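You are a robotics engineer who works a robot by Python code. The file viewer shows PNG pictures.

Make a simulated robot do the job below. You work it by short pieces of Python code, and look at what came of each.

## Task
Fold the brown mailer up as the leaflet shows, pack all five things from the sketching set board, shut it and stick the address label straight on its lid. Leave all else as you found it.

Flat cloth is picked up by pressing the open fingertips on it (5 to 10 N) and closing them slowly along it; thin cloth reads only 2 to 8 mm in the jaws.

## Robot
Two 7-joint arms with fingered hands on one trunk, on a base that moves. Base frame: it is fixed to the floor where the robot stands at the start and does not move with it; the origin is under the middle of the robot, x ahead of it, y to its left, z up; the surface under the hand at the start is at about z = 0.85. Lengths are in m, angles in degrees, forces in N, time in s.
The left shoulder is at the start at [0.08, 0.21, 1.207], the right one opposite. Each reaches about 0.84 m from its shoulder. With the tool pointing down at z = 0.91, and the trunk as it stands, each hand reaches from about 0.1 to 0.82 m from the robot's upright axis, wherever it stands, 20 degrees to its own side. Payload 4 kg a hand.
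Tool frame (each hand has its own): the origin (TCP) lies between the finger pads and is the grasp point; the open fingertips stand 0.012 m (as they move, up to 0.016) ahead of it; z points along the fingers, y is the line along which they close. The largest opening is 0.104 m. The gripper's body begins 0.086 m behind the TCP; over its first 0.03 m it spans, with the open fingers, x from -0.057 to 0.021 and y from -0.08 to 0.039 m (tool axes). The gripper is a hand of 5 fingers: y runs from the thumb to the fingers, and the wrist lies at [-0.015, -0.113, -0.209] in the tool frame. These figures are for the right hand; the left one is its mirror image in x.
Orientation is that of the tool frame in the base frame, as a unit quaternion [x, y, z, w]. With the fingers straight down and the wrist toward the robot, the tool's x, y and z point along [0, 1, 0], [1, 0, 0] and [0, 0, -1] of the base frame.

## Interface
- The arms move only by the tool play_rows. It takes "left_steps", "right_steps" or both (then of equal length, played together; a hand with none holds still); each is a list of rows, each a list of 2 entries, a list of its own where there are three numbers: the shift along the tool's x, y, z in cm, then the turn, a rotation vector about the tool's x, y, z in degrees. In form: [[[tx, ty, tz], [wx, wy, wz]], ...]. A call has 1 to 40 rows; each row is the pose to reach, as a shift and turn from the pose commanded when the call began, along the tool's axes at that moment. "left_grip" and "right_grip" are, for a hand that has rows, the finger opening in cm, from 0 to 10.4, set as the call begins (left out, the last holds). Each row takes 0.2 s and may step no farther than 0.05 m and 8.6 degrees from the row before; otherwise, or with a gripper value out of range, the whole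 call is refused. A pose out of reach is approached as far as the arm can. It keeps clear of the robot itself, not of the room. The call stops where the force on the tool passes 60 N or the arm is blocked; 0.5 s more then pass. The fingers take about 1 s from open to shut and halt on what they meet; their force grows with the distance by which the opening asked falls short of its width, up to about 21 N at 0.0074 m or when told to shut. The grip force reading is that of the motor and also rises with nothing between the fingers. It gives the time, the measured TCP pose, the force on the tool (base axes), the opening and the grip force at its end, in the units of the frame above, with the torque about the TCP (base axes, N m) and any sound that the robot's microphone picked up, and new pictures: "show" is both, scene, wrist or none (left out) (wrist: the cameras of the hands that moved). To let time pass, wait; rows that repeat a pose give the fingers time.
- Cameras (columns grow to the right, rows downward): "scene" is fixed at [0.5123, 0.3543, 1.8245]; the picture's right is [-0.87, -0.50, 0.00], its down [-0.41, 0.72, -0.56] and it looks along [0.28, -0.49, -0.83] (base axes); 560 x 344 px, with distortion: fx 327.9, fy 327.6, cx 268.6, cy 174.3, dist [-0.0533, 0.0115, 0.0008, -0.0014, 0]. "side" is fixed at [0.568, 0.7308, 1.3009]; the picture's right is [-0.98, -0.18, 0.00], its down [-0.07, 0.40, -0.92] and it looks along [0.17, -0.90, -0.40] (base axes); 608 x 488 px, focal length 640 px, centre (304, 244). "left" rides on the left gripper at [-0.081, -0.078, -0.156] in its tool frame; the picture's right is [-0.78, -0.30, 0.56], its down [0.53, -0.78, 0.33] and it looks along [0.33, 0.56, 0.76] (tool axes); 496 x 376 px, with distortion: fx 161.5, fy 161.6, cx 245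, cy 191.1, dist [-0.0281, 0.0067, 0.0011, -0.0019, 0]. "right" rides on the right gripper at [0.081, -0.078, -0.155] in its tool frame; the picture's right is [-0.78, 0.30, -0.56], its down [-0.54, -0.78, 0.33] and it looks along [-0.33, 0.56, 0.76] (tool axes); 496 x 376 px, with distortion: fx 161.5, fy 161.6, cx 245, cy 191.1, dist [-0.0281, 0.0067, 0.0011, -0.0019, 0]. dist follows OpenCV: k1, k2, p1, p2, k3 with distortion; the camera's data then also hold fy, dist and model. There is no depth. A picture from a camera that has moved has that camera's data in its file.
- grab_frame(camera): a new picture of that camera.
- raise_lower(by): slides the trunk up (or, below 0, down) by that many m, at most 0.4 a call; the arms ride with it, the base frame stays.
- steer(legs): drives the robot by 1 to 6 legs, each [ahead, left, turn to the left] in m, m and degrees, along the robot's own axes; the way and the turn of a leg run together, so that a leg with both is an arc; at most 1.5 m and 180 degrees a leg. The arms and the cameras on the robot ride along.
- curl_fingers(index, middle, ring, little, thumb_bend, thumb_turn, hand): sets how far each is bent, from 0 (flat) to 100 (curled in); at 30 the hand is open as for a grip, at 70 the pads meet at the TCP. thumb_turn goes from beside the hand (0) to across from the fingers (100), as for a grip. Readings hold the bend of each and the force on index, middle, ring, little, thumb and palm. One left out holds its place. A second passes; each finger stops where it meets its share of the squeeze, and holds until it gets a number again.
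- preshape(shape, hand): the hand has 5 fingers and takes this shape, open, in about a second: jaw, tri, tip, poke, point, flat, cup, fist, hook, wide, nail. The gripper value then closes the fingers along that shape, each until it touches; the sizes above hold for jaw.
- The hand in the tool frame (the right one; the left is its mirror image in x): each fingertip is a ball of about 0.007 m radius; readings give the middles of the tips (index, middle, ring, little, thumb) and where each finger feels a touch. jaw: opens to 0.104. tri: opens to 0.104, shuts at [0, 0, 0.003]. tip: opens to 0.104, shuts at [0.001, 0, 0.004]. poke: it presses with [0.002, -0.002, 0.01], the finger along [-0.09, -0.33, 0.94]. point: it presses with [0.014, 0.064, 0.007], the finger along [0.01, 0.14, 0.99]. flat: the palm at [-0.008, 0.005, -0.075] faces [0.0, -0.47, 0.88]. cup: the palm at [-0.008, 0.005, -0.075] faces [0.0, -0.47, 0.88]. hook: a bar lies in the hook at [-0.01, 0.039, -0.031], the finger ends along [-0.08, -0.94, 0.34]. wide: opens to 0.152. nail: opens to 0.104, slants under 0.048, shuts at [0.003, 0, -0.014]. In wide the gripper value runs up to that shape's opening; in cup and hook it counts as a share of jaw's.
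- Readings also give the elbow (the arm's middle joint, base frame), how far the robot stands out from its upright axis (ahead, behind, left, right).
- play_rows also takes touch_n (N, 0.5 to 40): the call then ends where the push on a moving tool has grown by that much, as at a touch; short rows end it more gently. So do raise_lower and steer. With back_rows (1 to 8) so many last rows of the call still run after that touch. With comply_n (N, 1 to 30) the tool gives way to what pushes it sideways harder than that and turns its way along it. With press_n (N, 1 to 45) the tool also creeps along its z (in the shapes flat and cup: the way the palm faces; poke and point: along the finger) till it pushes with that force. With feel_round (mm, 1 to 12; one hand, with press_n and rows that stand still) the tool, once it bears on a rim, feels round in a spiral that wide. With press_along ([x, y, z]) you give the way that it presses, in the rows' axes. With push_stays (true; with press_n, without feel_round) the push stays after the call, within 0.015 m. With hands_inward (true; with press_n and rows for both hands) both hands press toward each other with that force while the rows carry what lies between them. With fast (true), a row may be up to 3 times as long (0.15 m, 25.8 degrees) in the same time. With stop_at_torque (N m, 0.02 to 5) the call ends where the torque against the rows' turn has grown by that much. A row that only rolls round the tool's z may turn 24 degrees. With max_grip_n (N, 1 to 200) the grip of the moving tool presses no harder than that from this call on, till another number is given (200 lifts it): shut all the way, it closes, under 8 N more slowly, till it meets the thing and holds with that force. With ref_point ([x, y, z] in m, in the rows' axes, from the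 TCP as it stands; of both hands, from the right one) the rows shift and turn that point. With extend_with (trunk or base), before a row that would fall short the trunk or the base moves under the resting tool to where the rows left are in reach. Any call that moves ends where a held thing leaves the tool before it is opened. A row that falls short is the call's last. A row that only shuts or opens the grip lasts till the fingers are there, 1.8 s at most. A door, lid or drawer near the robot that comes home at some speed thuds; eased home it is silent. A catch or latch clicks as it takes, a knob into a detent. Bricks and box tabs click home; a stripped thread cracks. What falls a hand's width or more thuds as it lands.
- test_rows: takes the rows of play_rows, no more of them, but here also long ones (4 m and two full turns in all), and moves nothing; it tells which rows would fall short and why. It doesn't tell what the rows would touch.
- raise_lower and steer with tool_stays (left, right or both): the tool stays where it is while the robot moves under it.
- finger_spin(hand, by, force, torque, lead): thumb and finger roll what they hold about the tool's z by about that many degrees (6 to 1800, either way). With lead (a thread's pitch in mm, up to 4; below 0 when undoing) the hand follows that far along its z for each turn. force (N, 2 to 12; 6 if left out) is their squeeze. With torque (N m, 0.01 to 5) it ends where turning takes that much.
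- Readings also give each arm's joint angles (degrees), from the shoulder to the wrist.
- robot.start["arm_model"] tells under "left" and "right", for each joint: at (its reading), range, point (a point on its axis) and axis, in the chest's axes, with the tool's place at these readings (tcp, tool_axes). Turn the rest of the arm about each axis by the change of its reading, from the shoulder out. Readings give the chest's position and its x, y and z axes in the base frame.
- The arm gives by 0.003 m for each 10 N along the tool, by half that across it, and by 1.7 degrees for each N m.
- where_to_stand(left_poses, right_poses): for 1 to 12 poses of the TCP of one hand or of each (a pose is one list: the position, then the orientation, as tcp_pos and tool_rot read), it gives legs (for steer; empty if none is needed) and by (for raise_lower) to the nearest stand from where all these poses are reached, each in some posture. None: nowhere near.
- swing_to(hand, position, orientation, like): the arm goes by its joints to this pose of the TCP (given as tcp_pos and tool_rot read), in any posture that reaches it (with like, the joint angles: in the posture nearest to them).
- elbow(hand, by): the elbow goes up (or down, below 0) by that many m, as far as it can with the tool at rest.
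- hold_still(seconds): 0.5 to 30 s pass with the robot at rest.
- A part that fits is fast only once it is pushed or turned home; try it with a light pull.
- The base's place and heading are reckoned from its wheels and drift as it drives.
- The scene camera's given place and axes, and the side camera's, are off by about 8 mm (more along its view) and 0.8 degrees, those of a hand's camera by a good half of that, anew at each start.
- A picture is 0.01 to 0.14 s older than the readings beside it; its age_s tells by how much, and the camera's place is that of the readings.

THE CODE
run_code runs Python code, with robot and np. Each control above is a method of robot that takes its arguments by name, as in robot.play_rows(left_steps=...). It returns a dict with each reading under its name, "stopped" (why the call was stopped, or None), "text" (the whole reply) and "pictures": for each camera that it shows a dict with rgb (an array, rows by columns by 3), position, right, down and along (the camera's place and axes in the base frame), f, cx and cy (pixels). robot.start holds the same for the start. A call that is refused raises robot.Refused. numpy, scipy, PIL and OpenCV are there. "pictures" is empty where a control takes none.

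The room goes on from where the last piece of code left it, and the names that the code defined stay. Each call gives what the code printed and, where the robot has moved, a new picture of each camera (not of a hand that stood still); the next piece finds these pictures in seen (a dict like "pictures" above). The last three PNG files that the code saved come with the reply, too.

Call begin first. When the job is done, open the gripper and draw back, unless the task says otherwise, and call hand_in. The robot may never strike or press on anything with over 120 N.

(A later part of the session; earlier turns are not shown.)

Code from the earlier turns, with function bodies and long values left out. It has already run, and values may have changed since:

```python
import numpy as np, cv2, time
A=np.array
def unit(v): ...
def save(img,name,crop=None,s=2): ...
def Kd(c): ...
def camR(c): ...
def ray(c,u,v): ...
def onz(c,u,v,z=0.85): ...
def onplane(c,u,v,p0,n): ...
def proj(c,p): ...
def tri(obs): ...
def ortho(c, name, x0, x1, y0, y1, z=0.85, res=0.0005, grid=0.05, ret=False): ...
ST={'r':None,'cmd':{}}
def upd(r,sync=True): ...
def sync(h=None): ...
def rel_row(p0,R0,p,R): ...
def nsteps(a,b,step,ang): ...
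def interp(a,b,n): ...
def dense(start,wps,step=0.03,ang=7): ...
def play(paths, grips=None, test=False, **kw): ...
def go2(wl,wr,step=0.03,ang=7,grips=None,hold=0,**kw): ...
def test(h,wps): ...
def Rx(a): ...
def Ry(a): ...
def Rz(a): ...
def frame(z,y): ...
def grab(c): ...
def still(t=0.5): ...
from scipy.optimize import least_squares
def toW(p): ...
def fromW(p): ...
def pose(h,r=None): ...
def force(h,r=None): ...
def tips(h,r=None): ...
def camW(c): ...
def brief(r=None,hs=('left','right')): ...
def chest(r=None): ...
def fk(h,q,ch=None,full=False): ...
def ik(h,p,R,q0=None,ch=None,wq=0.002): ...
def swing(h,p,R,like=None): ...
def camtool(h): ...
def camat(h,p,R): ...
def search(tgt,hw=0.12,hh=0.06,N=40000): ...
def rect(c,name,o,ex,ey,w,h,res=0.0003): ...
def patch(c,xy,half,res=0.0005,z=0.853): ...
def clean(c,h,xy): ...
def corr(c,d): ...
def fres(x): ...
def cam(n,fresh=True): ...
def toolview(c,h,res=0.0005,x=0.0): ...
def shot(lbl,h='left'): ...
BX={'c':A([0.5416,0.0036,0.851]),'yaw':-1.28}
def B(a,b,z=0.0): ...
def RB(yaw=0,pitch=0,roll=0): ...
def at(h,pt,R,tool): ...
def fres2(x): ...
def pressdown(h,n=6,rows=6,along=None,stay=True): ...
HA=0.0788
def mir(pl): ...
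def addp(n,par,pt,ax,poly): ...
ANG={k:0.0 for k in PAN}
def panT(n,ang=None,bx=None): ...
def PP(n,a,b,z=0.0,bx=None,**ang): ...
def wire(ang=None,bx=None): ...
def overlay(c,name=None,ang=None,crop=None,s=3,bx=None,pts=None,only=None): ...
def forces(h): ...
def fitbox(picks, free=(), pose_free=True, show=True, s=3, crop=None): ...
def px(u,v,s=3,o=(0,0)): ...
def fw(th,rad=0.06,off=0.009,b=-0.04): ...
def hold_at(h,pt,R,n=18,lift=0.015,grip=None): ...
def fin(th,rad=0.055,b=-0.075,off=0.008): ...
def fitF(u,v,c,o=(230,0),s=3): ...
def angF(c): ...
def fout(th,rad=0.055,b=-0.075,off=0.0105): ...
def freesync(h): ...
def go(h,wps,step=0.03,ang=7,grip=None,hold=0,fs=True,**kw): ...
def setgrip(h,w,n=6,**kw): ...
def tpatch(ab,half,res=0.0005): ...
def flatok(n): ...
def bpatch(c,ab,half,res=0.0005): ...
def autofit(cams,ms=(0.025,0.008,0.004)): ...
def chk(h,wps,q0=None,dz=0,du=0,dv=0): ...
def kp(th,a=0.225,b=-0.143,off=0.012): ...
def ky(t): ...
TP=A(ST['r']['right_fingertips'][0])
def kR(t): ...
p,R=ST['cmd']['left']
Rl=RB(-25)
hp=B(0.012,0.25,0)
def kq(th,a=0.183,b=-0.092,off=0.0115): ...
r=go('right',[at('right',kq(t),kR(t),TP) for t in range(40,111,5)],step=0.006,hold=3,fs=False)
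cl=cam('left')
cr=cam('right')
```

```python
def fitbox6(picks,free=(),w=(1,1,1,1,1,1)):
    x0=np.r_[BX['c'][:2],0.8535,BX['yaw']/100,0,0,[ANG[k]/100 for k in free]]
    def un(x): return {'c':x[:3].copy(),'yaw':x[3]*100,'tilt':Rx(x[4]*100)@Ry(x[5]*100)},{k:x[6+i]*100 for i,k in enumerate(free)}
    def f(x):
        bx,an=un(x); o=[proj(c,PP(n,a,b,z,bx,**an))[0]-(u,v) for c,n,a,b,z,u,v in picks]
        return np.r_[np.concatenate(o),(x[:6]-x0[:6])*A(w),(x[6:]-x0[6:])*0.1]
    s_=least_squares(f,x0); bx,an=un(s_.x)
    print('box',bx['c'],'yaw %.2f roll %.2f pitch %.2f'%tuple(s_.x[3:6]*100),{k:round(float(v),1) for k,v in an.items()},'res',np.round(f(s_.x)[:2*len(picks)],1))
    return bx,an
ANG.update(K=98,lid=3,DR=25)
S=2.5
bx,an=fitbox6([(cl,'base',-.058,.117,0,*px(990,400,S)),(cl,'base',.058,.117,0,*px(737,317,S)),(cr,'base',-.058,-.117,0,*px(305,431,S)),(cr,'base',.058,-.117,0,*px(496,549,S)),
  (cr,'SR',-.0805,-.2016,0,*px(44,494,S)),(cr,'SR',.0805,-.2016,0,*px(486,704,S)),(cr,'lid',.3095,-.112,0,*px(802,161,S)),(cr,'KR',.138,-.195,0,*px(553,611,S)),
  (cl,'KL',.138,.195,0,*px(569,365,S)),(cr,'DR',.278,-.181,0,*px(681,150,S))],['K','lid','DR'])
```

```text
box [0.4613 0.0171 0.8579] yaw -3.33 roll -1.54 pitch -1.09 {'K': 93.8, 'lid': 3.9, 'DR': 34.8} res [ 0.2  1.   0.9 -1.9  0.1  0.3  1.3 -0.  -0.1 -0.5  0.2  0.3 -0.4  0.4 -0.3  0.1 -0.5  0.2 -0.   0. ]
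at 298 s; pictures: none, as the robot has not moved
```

```python
BX['c'][:2]=bx['c'][:2]; BX['yaw']=bx['yaw']; ANG.update(an)
def kq(th,a=0.176,b=-0.092,off=0.0105): return PP('lid',a,b,-off,K=th,lid=4)
print(tips('right')[0],kq(94),kq(100))
def kR(t): return RB(np.interp(t,[25,60,90,150],[74,84,93,93]),np.interp(t,[25,90,130],[33,31,20]))
r=go('right',[at('right',kq(t,a=np.interp(t,[100,120],[0.177,0.174])),kR(max(t,108)),TP) for t in range(100,121,4)],step=0.005,hold=3,fs=False); brief()
cr=cam('right'); cl=cam('left'); overlay(cr,'a.png',{'K':120},s=2.5); overlay(cl,'b.png',{'K':120},s=2.5);
```

```text
[ 0.5277 -0.08    0.9546] [ 0.5354 -0.0793  0.9501] [ 0.5252 -0.0787  0.9496]
t=301.0 stopped: None [('left_mean force', [-1.7, 0.37, 21.41]), ('left_still pressing with', 22), ('left_touch', [[-0.0102, 0.0391, 0.012], [0.0067, 0.0366, 0.0124], None, None, [-0.003, -0.0455, 0.0111]]), ('right_mean force', [0.93, -1.24, 1.46]), ('right_touch', [[0.0192, 0.0651, 0.0043], None, None, None, None]), ("right joints allow a turn about the tool's z of", [150.0, -100.0])]
  left p [0.4918 0.2638 0.8645] F [-2.2 -0.5 20.2] w 0.0597 gf 0.9 ff [8.0, 1.2, 0.0, 0.0, 12.2, 0.0] q [8.2, 21.3, 15.5, 100.7, 22.0, -94.7, -42.2]
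  right p [ 0.5071 -0.1361  0.9168] F [ 0.7 -0.3  1.6] w 0.0 gf 0.2 ff [1.9, 0.0, 0.1, 0.0, 0.1, 0.0] q [21.4, 40.9, -12.6, 69.1, 72.3, -106.8, -77.3]
at 301 s; pictures: scene, right, side, a.png, b.png
```

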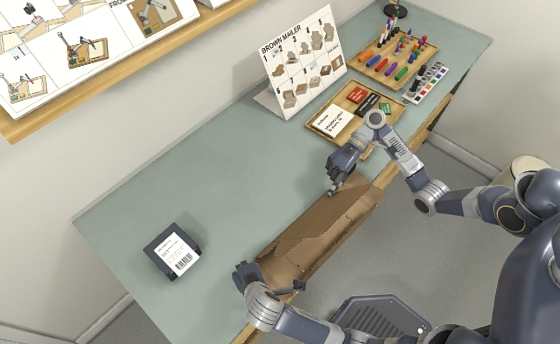

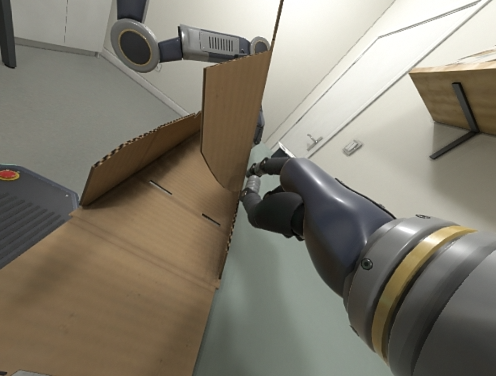

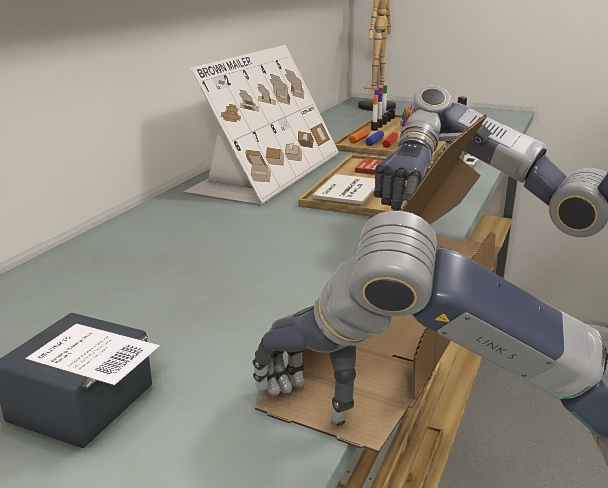

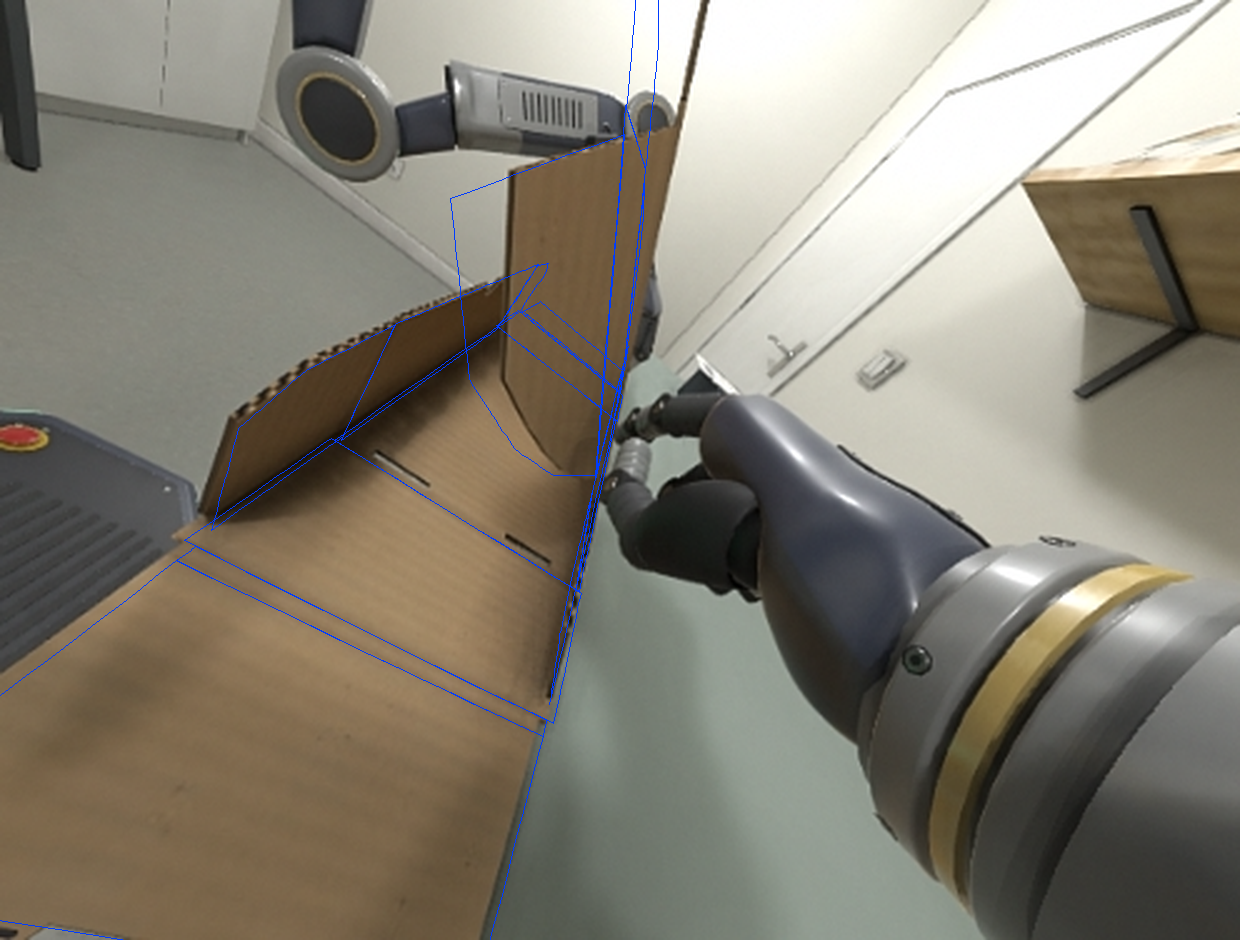

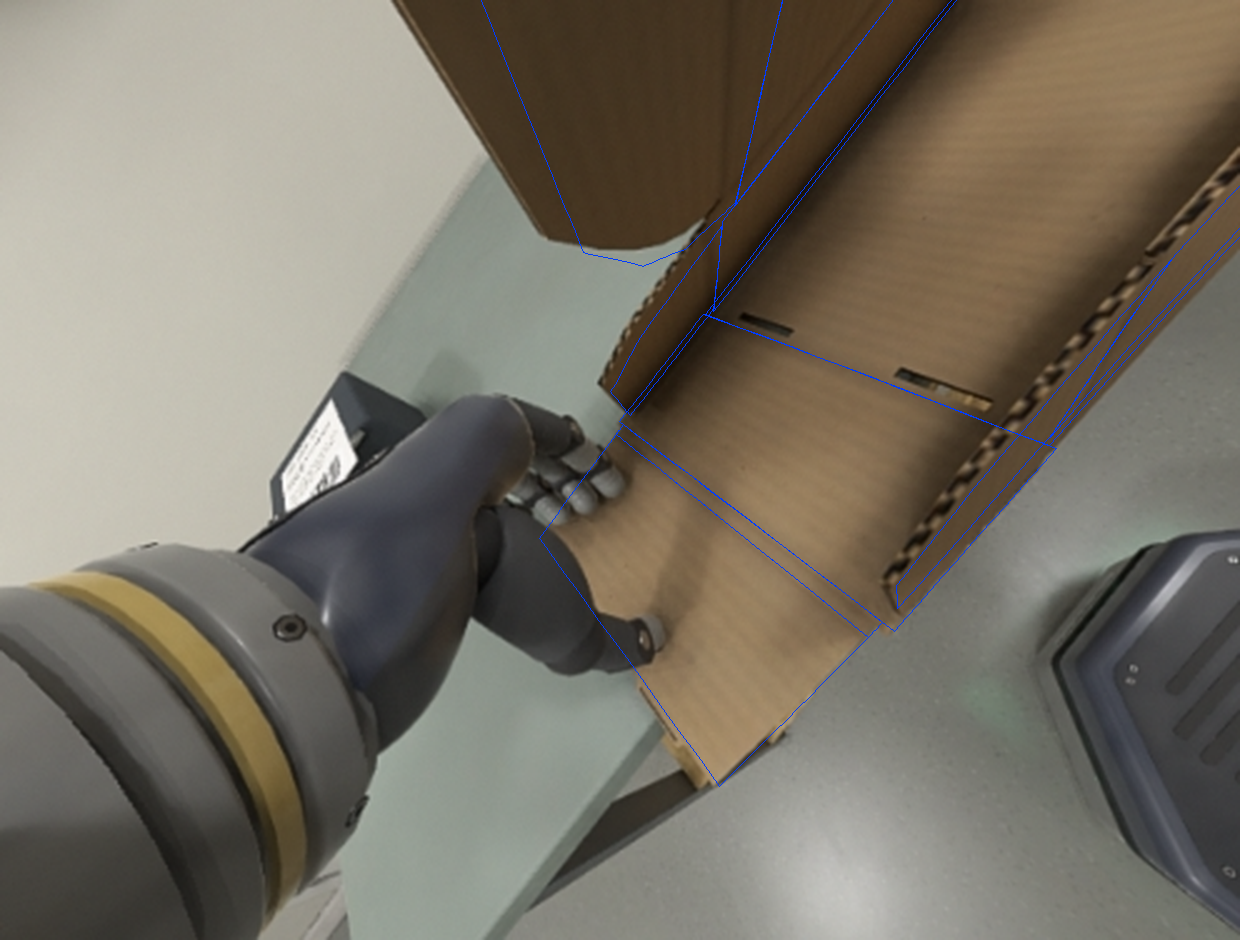

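```python
r=go('right',[at('right',kq(t,a=0.174),kR(t),TP) for t in list(range(124,141,4))+[142]],step=0.005,hold=4,fs=False); brief()
cr=cam('right'); cl=cam('left'); overlay(cr,'a.png',{'K':137,'lid':2},s=2); overlay(cl,'b.png',{'K':137,'lid':2},s=2);
r=go('right',[at('right',kq(t,a=0.176),kR(t),TP) for t in range(138,89,-4)]+[at('right',kq(88,a=0.18,off=0.03),kR(90),TP)],step=0.006,hold=5,fs=False); brief()
cr=cam('right'); cl=cam('left'); overlay(cr,'c.png',{'K':92,'lid':0},s=2.5);
```

```text
t=304.1 stopped: None [('left_mean force', [-1.21, 0.27, 21.32]), ('left_still pressing with', 22), ('left_touch', [[-0.0094, 0.0388, 0.0119], [0.0085, 0.0354, 0.0117], None, None, [-0.0022, -0.0449, 0.0113]]), ('right_mean force', [2.62, -1.59, 3.81]), ('right_touch', [[0.0175, 0.0641, 0.0055], None, None, None, None]), ("right joints allow a turn about the tool's z of", [150.0, -110.0])]
  left p [0.4923 0.2639 0.8644] F [-1.2  1.2 21.3] w 0.0592 gf 0.3 ff [2.9, 7.0, 0.0, 0.1, 11.2, 0.1] q [8.2, 21.2, 15.5, 100.8, 22.0, -94.5, -42.3]
  right p [ 0.4775 -0.1367  0.8974] F [ 3.1 -0.8  3.1] w 0.0 gf 0.0 ff [4.6, 0.1, 0.0, 0.0, 0.0, 0.0] q [23.0, 35.0, -13.8, 76.7, 69.7, -108.1, -76.4]
t=311.8 stopped: None [('left_mean force', [-1.03, 0.02, 20.99]), ('left_still pressing with', 22), ('left_touch', [[-0.0101, 0.0394, 0.0111], [0.0083, 0.0345, 0.0116], None, None, [-0.0023, -0.0448, 0.0109]]), ('right_mean force', [-0.1, -0.13, 0.16]), ("right joints allow a turn about the tool's z of", [240.0, -30.0])]
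  left p [0.4923 0.264  0.8643] F [-1.4  0.3 20.8] w 0.059 gf 0.6 ff [2.9, 7.2, 0.0, 0.1, 11.1, 0.1] q [8.2, 21.2, 15.5, 100.8, 22.0, -94.5, -42.3]
  right p [ 0.5793 -0.1364  0.9226] F [ 0.6 -0.6  0.5] w 0.096 gf 0.1 ff [0.0, 0.1, 0.1, 0.1, 0.0, 0.0] q [17.3, 55.1, -9.5, 40.2, 76.2, -102.7, -89.7]
at 312 s; pictures: scene, right, side, a.png, b.png, c.png
```

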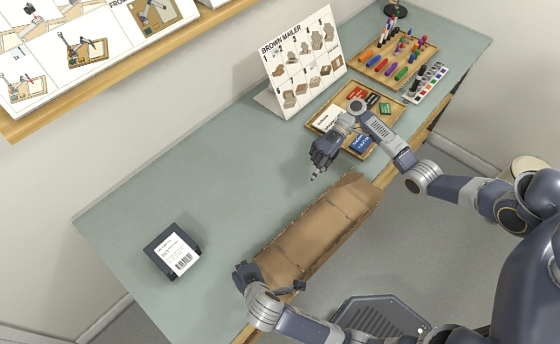

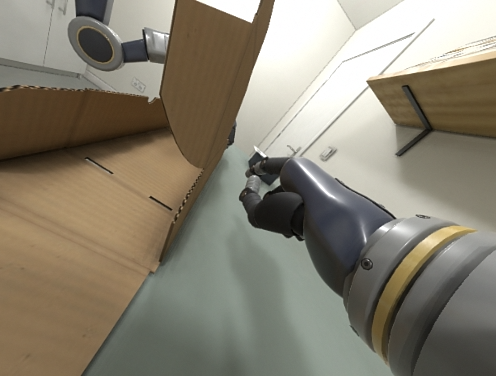

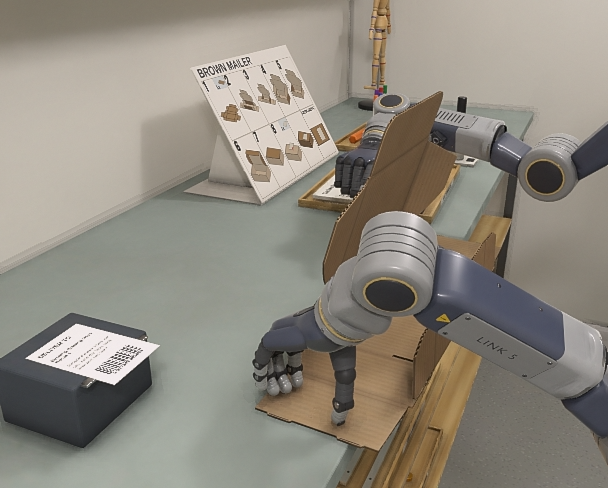

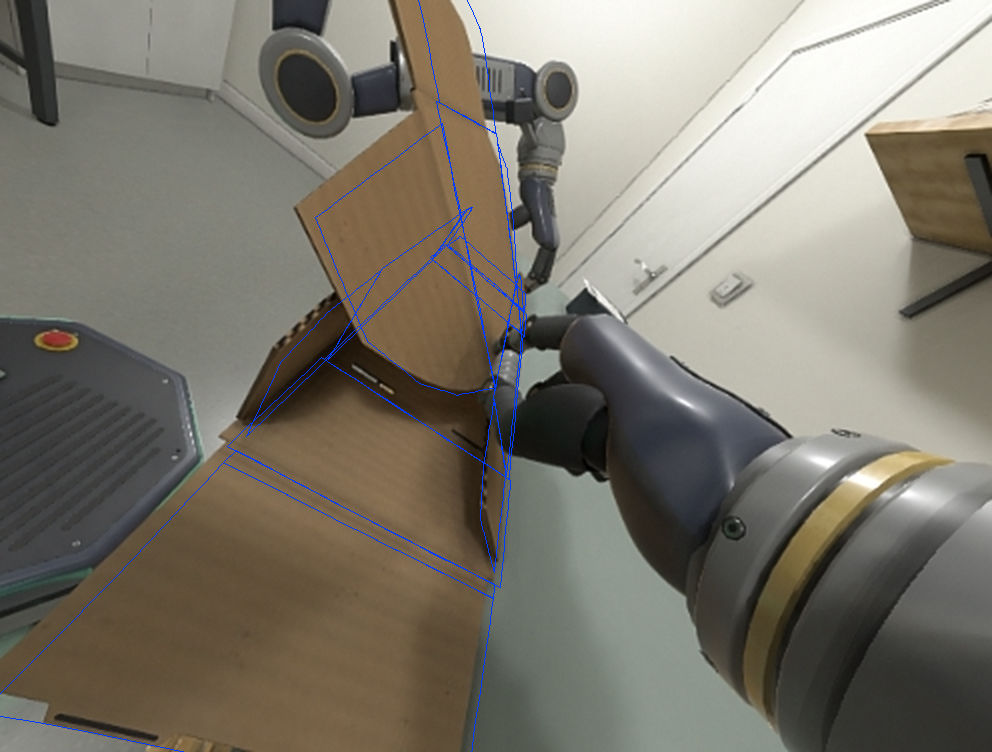

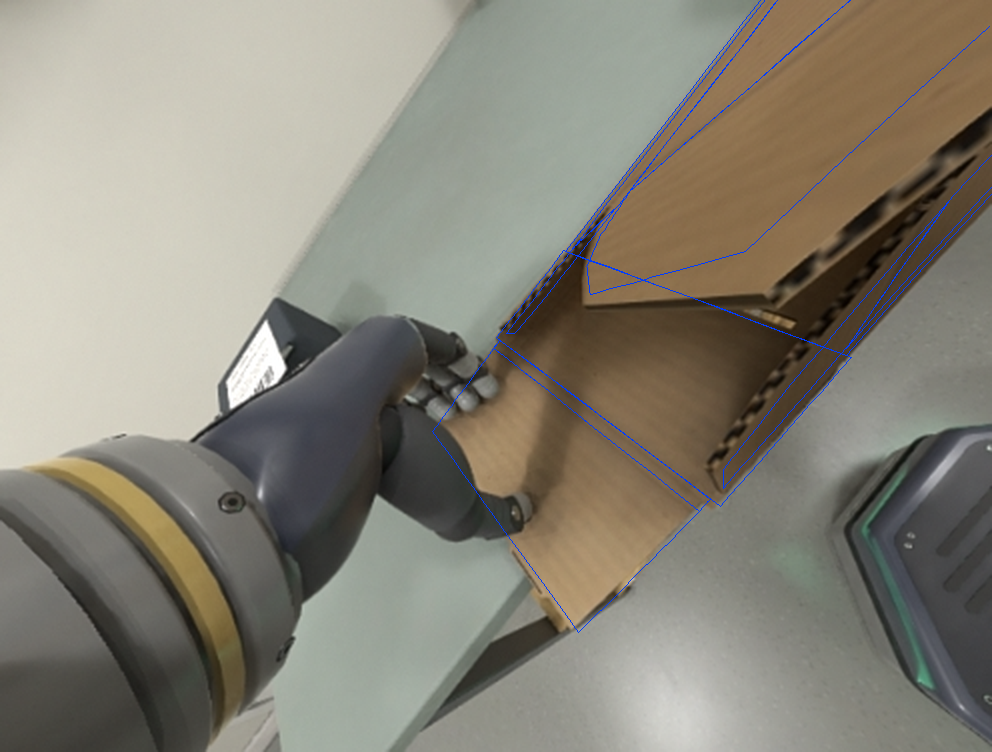

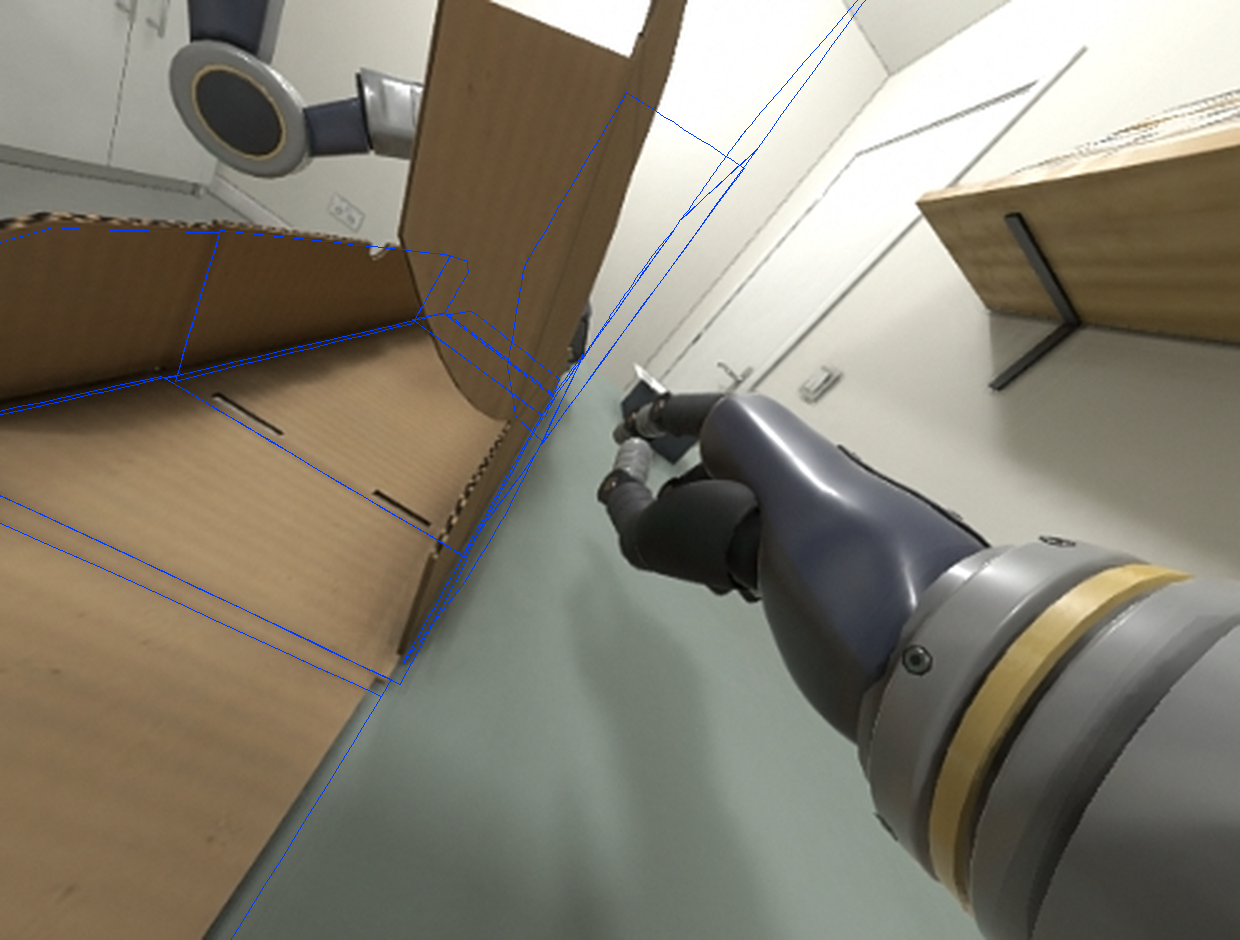

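```python
cs=cam('side'); ANG.update(K=104,lid=4,DR=30); S=2.5
bx,an=fitbox6([(cr,'base',-.058,-.117,0,*px(213,396,S)),(cr,'base',.058,-.117,0,*px(430,523,S)),(cr,'KR',.138,-.195,0,*px(433,553,S)),(cr,'KR',.0825,-.195,0,*px(402,652,S)),
  (cr,'lid',.3095,-.112,0,*px(641,33,S)),(cr,'DR',.228,-.181,0,*px(401,235,S)),(cs,'IL',.0735,.2846,0,255,408),(cs,'IL',-.0735,.2846,0,380,451),(cs,'DR',.278,-.181,0,460,163)],['K','lid','DR'],w=(1,1,300,1,30,30))
BX['c'][:2]=bx['c'][:2]; BX['yaw']=bx['yaw']; ANG.update(an)
overlay(cs,'a.png',crop=(220,60,520,460),s=2.5); overlay(cr,'b.png',s=2);
```

```text
box [0.4574 0.0187 0.8538] yaw -3.58 roll -0.03 pitch -1.25 {'K': 97.8, 'lid': 9.1, 'DR': 39.4} res [ 2.   0.4  0.8 -0.2  2.7  1.1 -3.   0.2 -3.4  3.4 -0.5 -3.3  1.  -2.3  0.6  0.4 -1.3 -2.7]
at 312 s; pictures: a.png, b.png
```

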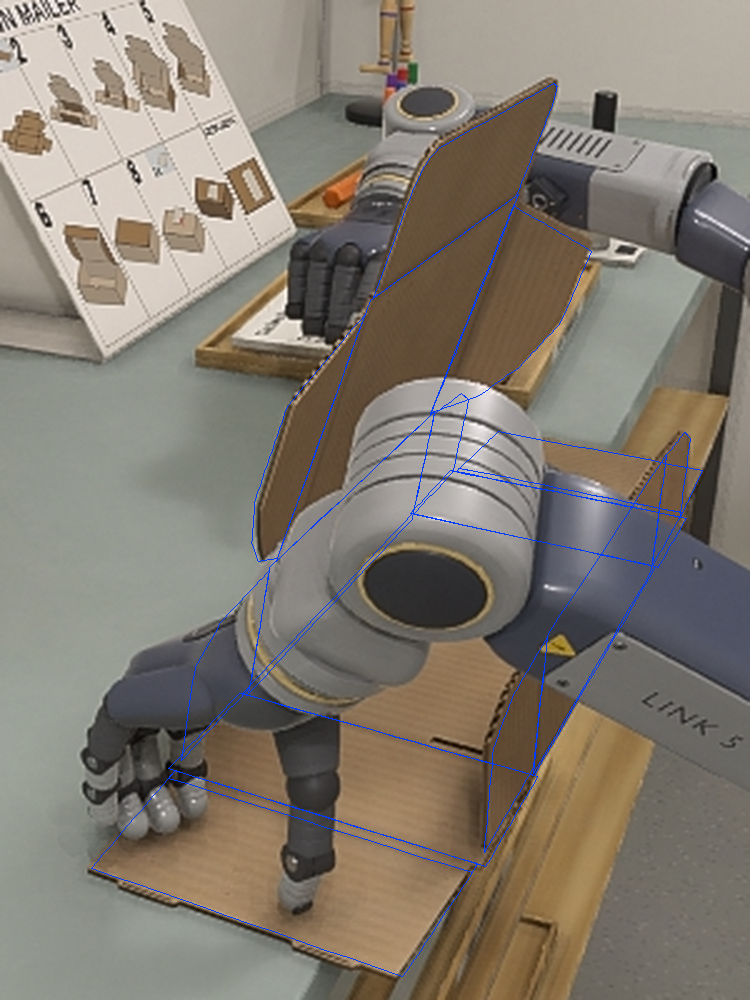

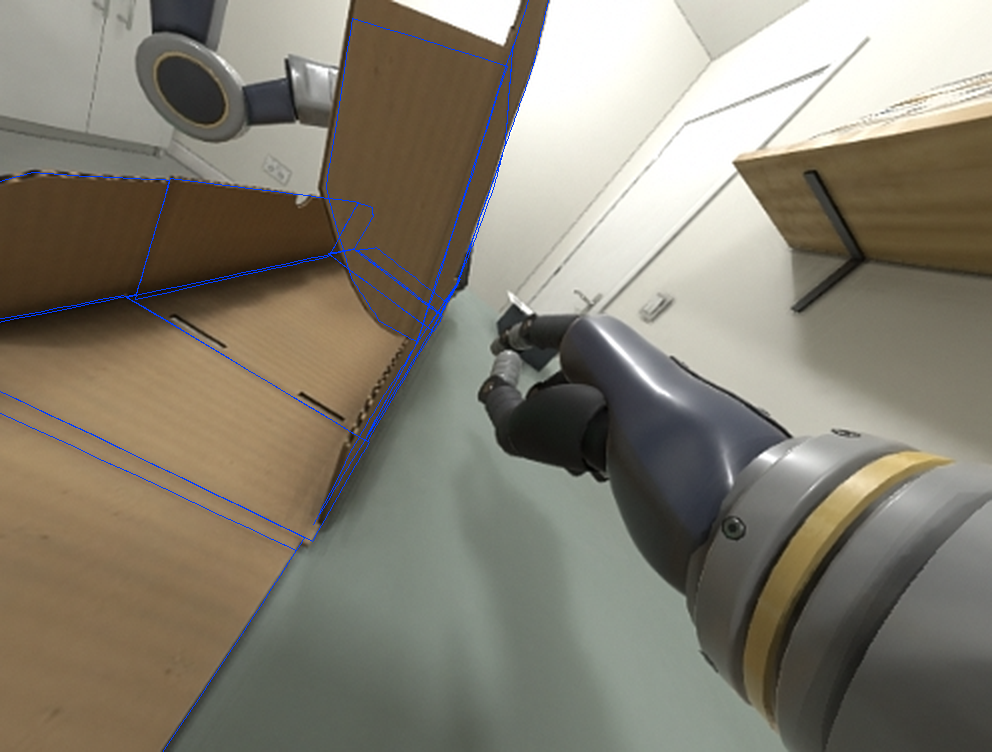

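```python
ANG.update(K=99,lid=7,DR=39)
def lf(th,a=0.25,b=-0.03,off=0.009): return PP('lid',a,b,off,K=th,lid=6)
R1=RB(20,35)
wps=[at('right',B(0.12,-0.24,0.14),RB(75,30),TP),at('right',B(-0.03,-0.24,0.17),RB(45,30),TP),at('right',lf(99,off=0.06),R1,TP),at('right',lf(99,off=0.015),R1,TP)]
chk('right',wps+[at('right',lf(65),R1,TP)])
r=go('right',wps,step=0.02,touch_n=None) if False else go('right',wps[:3],step=0.02)
r=go('right',wps[3:]+[at('right',lf(t),R1,TP) for t in range(96,69,-4)],step=0.008,hold=3); brief(hs=['right'])
r=go('right',[at('right',lf(t),R1,TP) for t in range(76,101,6)],step=0.01,hold=4); print(forces('right'))
cs=cam('side'); overlay(cs,'a.png',{'K':86},crop=(220,60,520,460),s=2.5);
```

```text
r [ 0.558 -0.284  0.963] err 0.0000 0.0 [  34.   52.   -4.   53.   73. -107.  -80.] elb [ 0.26 -0.34  0.99] wr [ 0.51 -0.48  1.09]
r [ 0.381 -0.265  0.993] err 0.0000 0.0 [  44.   15.    8.  120.   73. -109.  -48.] elb [ 0.12 -0.25  0.89] wr [ 0.24 -0.41  1.12]
r [ 0.394 -0.038  0.968] err 0.0000 0.0 [ 18. -23. -48. 136. -21. -47.   2.] elb [-0.05 -0.19  0.91] wr [ 0.19 -0.11  1.07]
r [ 0.437 -0.041  0.98 ] err 0.0000 0.0 [ 20.  -6. -49. 131. -16. -56.   8.] elb [ 0.03 -0.21  0.89] wr [ 0.24 -0.12  1.09]
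r [ 0.543 -0.047  0.979] err 0.0000 0.0 [ 18.  18. -42. 113.  -3. -55.  15.] elb [ 0.15 -0.25  0.9 ] wr [ 0.34 -0.12  1.09]
t=323.4 stopped: None [('left_mean force', [-0.93, 0.15, 23.13]), ('left_still pressing with', 22), ('left_touch', [[-0.0102, 0.0384, 0.0102], [0.0078, 0.0354, 0.012], None, None, [-0.0018, -0.0454, 0.0097]]), ('right_mean force', [-0.43, 0.18, -0.05]), ("right joints allow a turn about the tool's z of", [220.0, -250.0])]
  right p [ 0.5241 -0.0489  0.9841] F [ 0.3 -0.2  0.1] w 0.0002 gf 0.2 ff [0.1, 0.0, 0.1, 0.0, 0.0, 0.0] q [37.3, 22.1, -66.3, 117.8, -3.3, -57.6, 24.3]
(array([-0.1,  0.1,  0.2]), [0.1, 0.0, 0.0, 0.1, 0.0, 0.0])
at 327 s; pictures: scene, right, side, a.png
```

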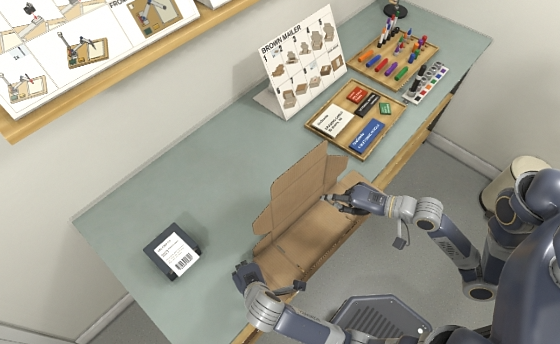

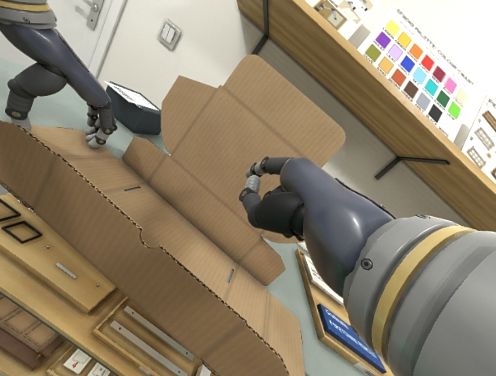

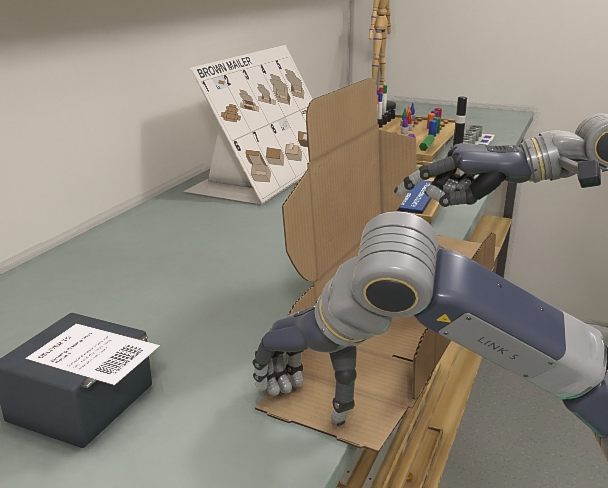

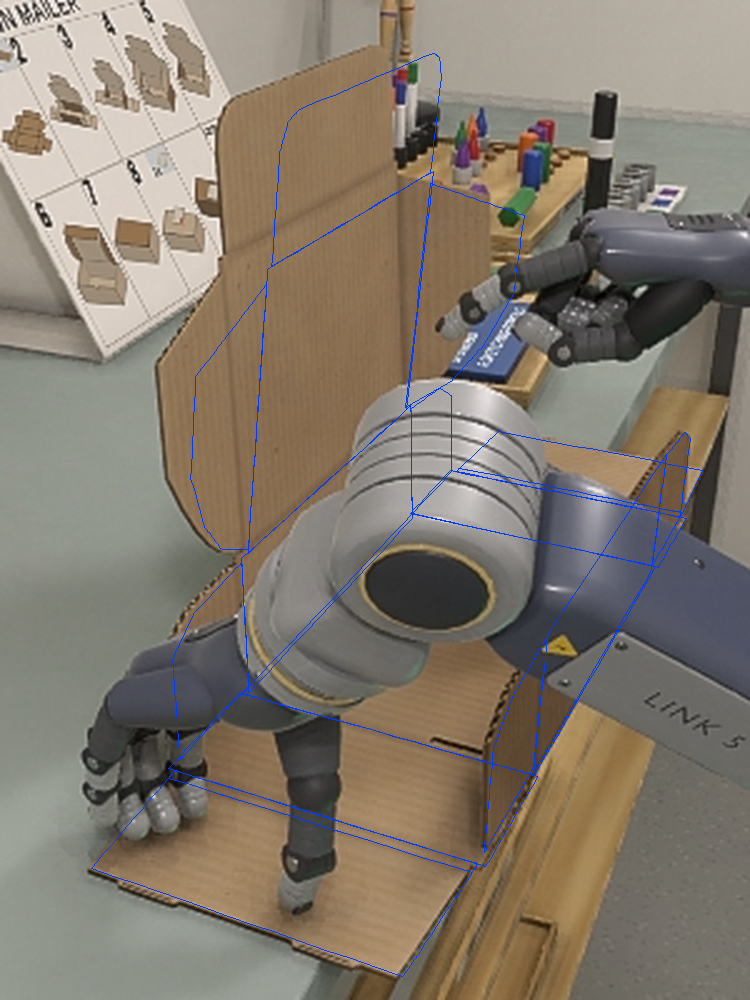

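```python
ANG.update(K=84,lid=0,DR=39,F=92)
r=go('right',[at('right',B(-0.06,-0.24,0.17),RB(45,20),TP)],step=0.025)
sync('left'); p,R=ST['cmd']['left']
r=go('left',[(p+A([0,0,0.025]),R)],step=0.01,fs=False)
Rl=RB(-86); hp=B(0.012,0.0,0)
r=go('left',[(B(0.005,0.23,0.05),RB(-70)),(B(0.005,0.1,0.05),Rl),(hp+A([0,0,0.03]),Rl)],step=0.02,grip=9)
r=go('left',[(hp+A([0,0,0.003]),Rl)],step=0.004,touch_n=2.5); brief(hs=['left'])
r=pressdown('left',4,rows=6,stay=False); brief(hs=['left'])
p,R=ST['cmd']['left']; tc=A([0.487,0.02,0.8535]); dR=Rz(-BX['yaw']+0.5)
pt=tc+dR@(p-BX['c'])
r=go('left',[(pt,dR@R)],step=0.004,ang=0.6,hold=2,fs=False,press_n=4,press_along=[0,0,1]); brief(hs=['left'])
BX['c']=tc.copy(); BX['yaw']=0
cl=cam('left'); cr=cam('right'); cs=cam('side'); overlay(cl,'a.png',s=2.5); overlay(cr,'b.png',s=2.5);
```

```text
t=337.4 stopped: stopped in row 7 (left hand): the force on the tool changed by as much as was asked; the commanded pose now lies on the row's line, as far along as the tool got [('left_touch', [None, [0.0065, 0.0541, 0.0117], None, None, None]), ("left joints allow a turn about the tool's z of", [130.0, -250.0]), ('stopped in row 7 (left hand)', "the force on the tool changed by as much as was asked; the commanded pose now lies on the row's line, as far along as the tool got")]
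  left p [0.4707 0.0186 0.8651] F [ 0.  -0.2  1.3] w 0.0909 gf 0.1 ff [0.0, 0.5, 0.0, 0.0, 0.1, 0.0] q [13.3, 37.8, -36.4, 83.1, 55.6, -93.3, -55.1]
t=339.0 stopped: None [('left_mean force', [0.42, -0.13, 3.65]), ('left_touch', [None, [0.0081, 0.0542, 0.0118], None, None, None]), ('right_mean force', [-0.09, -0.17, 0.09]), ("left joints allow a turn about the tool's z of", [130.0, -250.0])]
  left p [0.4689 0.0184 0.8635] F [1.2 1.  5.1] w 0.0904 gf 0.0 ff [0.0, 4.5, 0.0, 0.1, 0.2, 0.0] q [13.5, 37.5, -36.4, 83.2, 55.6, -93.0, -55.4]
t=341.2 stopped: None [('left_mean force', [-1.45, -0.03, 3.32]), ('left_touch', [None, [0.0091, 0.0527, 0.0116], None, [0.0463, 0.054, -0.0149], None]), ('right_mean force', [-0.14, -0.08, -0.25]), ("left joints allow a turn about the tool's z of", [120.0, -240.0])]
  left p [0.4975 0.0194 0.8662] F [-1.  -0.1  3.5] w 0.0908 gf 0.1 ff [0.1, 2.4, 0.1, 1.7, 0.1, 0.0] q [11.9, 40.9, -34.9, 77.3, 55.7, -90.6, -54.7]
at 341 s; pictures: scene, right, left, side, a.png, b.png
```

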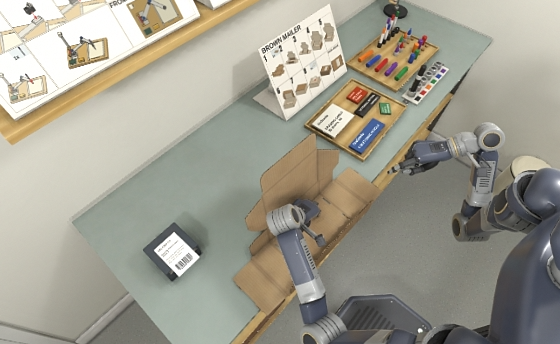

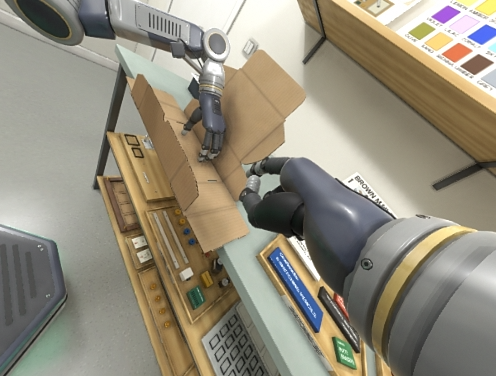

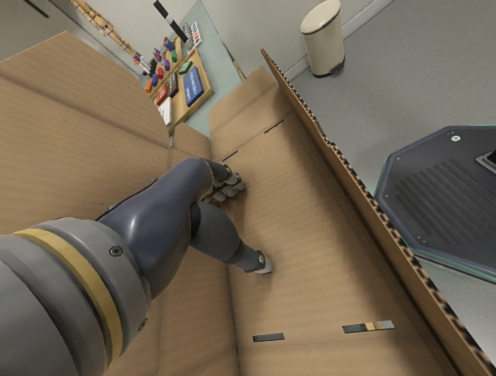

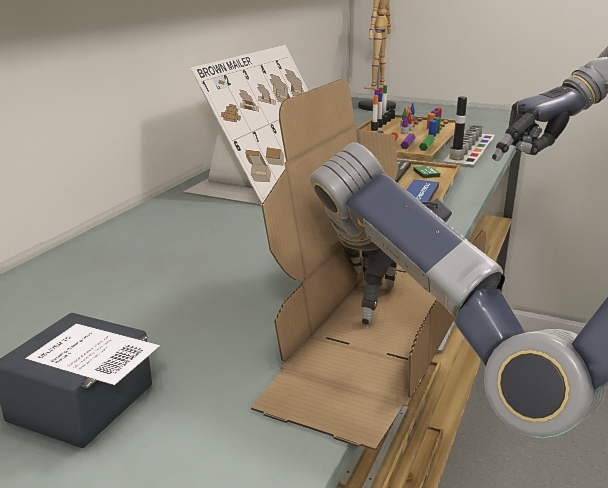

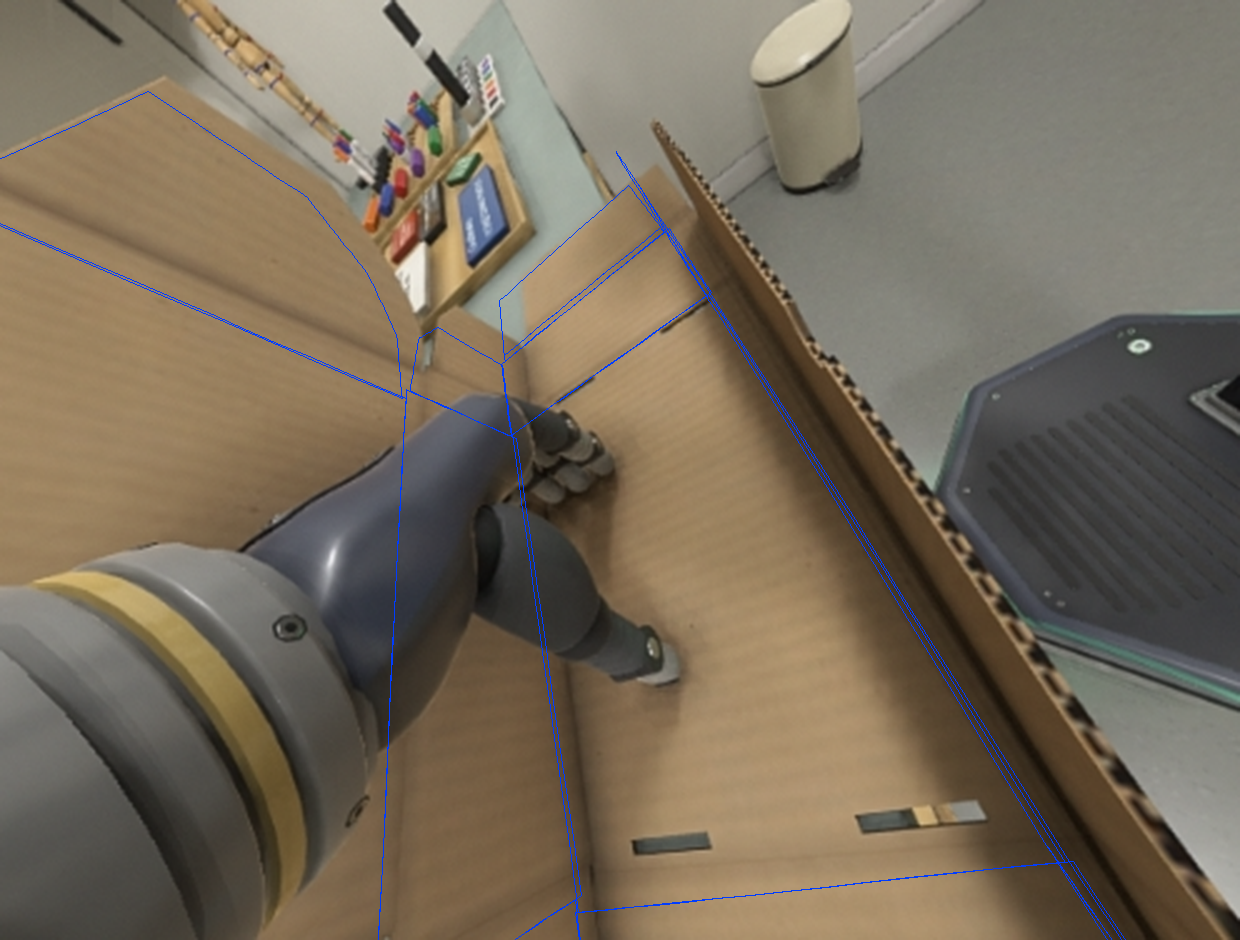

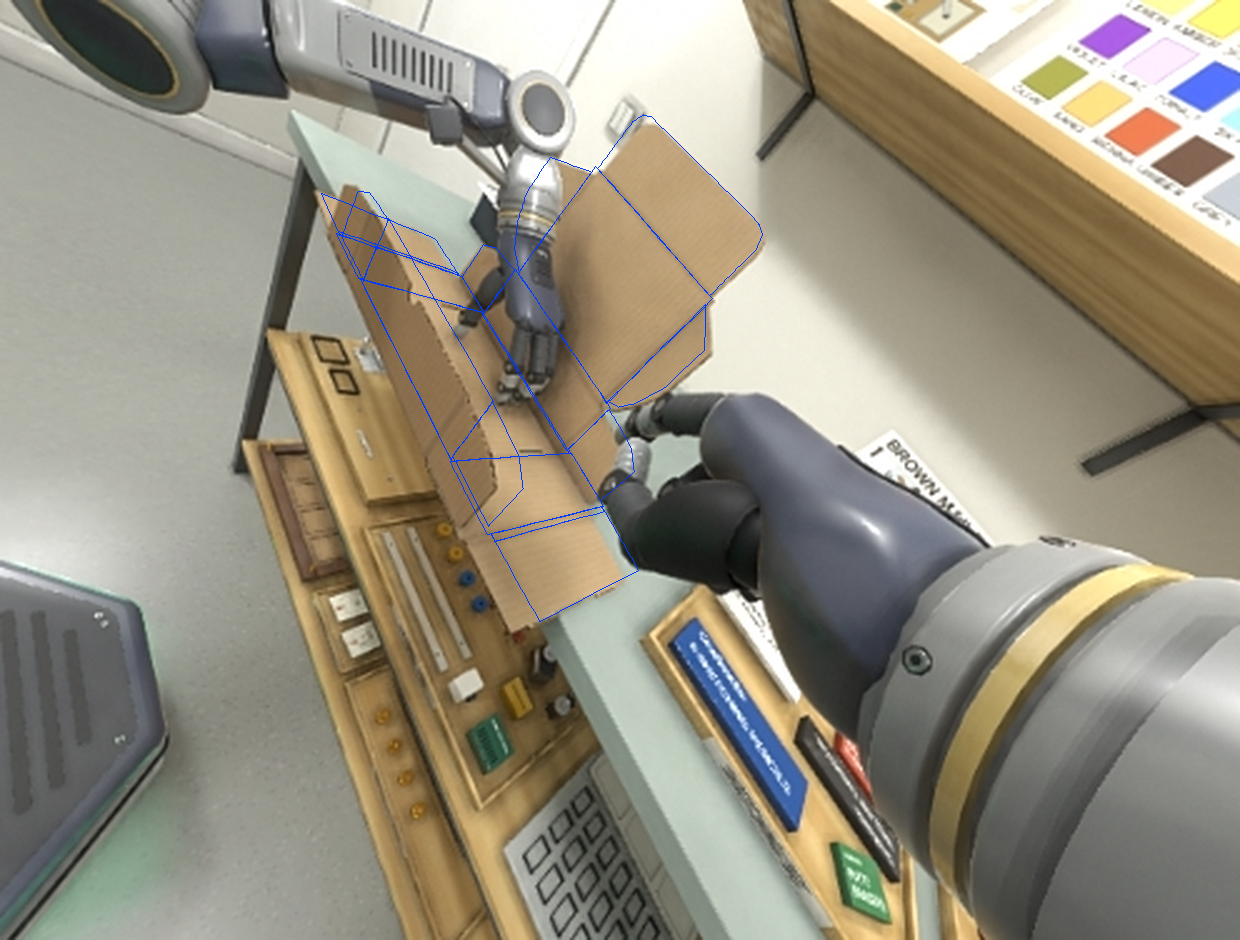

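```python
fitbox([(cl,'base',-.058,.117,0,*px(984,811,S)),(cl,'base',.058,.117,0,*px(633,848,S)),(cl,'base',-.058,-.117,0,*px(706,300,S)),(cl,'base',.058,-.117,0,*px(557,404,S))])
p,R=pose('left'); sync('left')
r=go('left',[(p+A([-0.01,0,0.015]),R)],step=0.008,fs=False)
upd(robot.curl_fingers(hand='right',index=0,middle=100,ring=100,little=100,thumb_bend=100,thumb_turn=100)); r=still(1); print(r['right_fingertips'],r['right_bend'])
TL=A(r['right_fingertips'][0])
R1=RB(35,5); w0=at('right',B(-HA-0.04,-0.06,0.08),R1,TL); w1=at('right',B(-HA-0.025,-0.06,0.012),R1,TL); w2=at('right',B(-HA-0.0095+0.016,-0.06,0.012),R1,TL)
chk('right',[w0,w1,w2])
r=go('right',[w0,w1],step=0.02); r=go('right',[w2],step=0.003,hold=2,touch_n=4); brief(hs=['right'])
r=go('right',[w1],step=0.01,hold=2)
cl=cam('left'); overlay(cl,'a.png',s=2.5);
```

```text
box [0.4724 0.0133 0.8535] yaw -2.15 {} res [-0.3 -0.2  0.2  0.7  0.6 -0.5 -1.1 -0.7]
[[0.0121, 0.0994, -0.0273], [-0.0095, -0.0067, -0.0576], [-0.0254, -0.0109, -0.0616], [-0.0374, -0.0098, -0.0672], [0.0115, 0.0359, -0.0346]] [0.0, 100.0, 100.0, 100.0, 100.0, 93.0]
r [ 0.277 -0.105  0.898] err 0.0021 0.3 [ 21. -29. -26. 146.  11. -84. -33.] elb [-0.07 -0.16  0.93] wr [ 0.18 -0.19  1.1 ]
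r [ 0.292 -0.105  0.83 ] err 0.0000 0.0 [ 21. -35. -19. 134.  16. -69. -42.] elb [-0.1  -0.15  0.95] wr [ 0.19 -0.19  1.03]
r [ 0.323 -0.107  0.83 ] err 0.0000 0.0 [ 22. -26. -22. 130.  16. -73. -38.] elb [-0.06 -0.16  0.92] wr [ 0.22 -0.19  1.03]
t=354.9 stopped: stopped in row 30 (right hand): the force on the tool changed by as much as was asked; the commanded pose now lies on the row's line, as far along as the tool got [("right joints allow a turn about the tool's z of", [190.0, -50.0]), ('stopped in row 30 (right hand)', "the force on the tool changed by as much as was asked; the commanded pose now lies on the row's line, as far along as the tool got")]
  right p [ 0.3181 -0.1308  0.8712] F [0.1 0.  0.4] w 0.0463 gf 0.2 ff [0.2, 0.0, 0.0, 0.0, 0.1, 0.1] q [9.2, -22.3, -2.7, 137.9, 27.4, -80.4, -36.9]
at 358 s; pictures: scene, right, left, side, a.png
```

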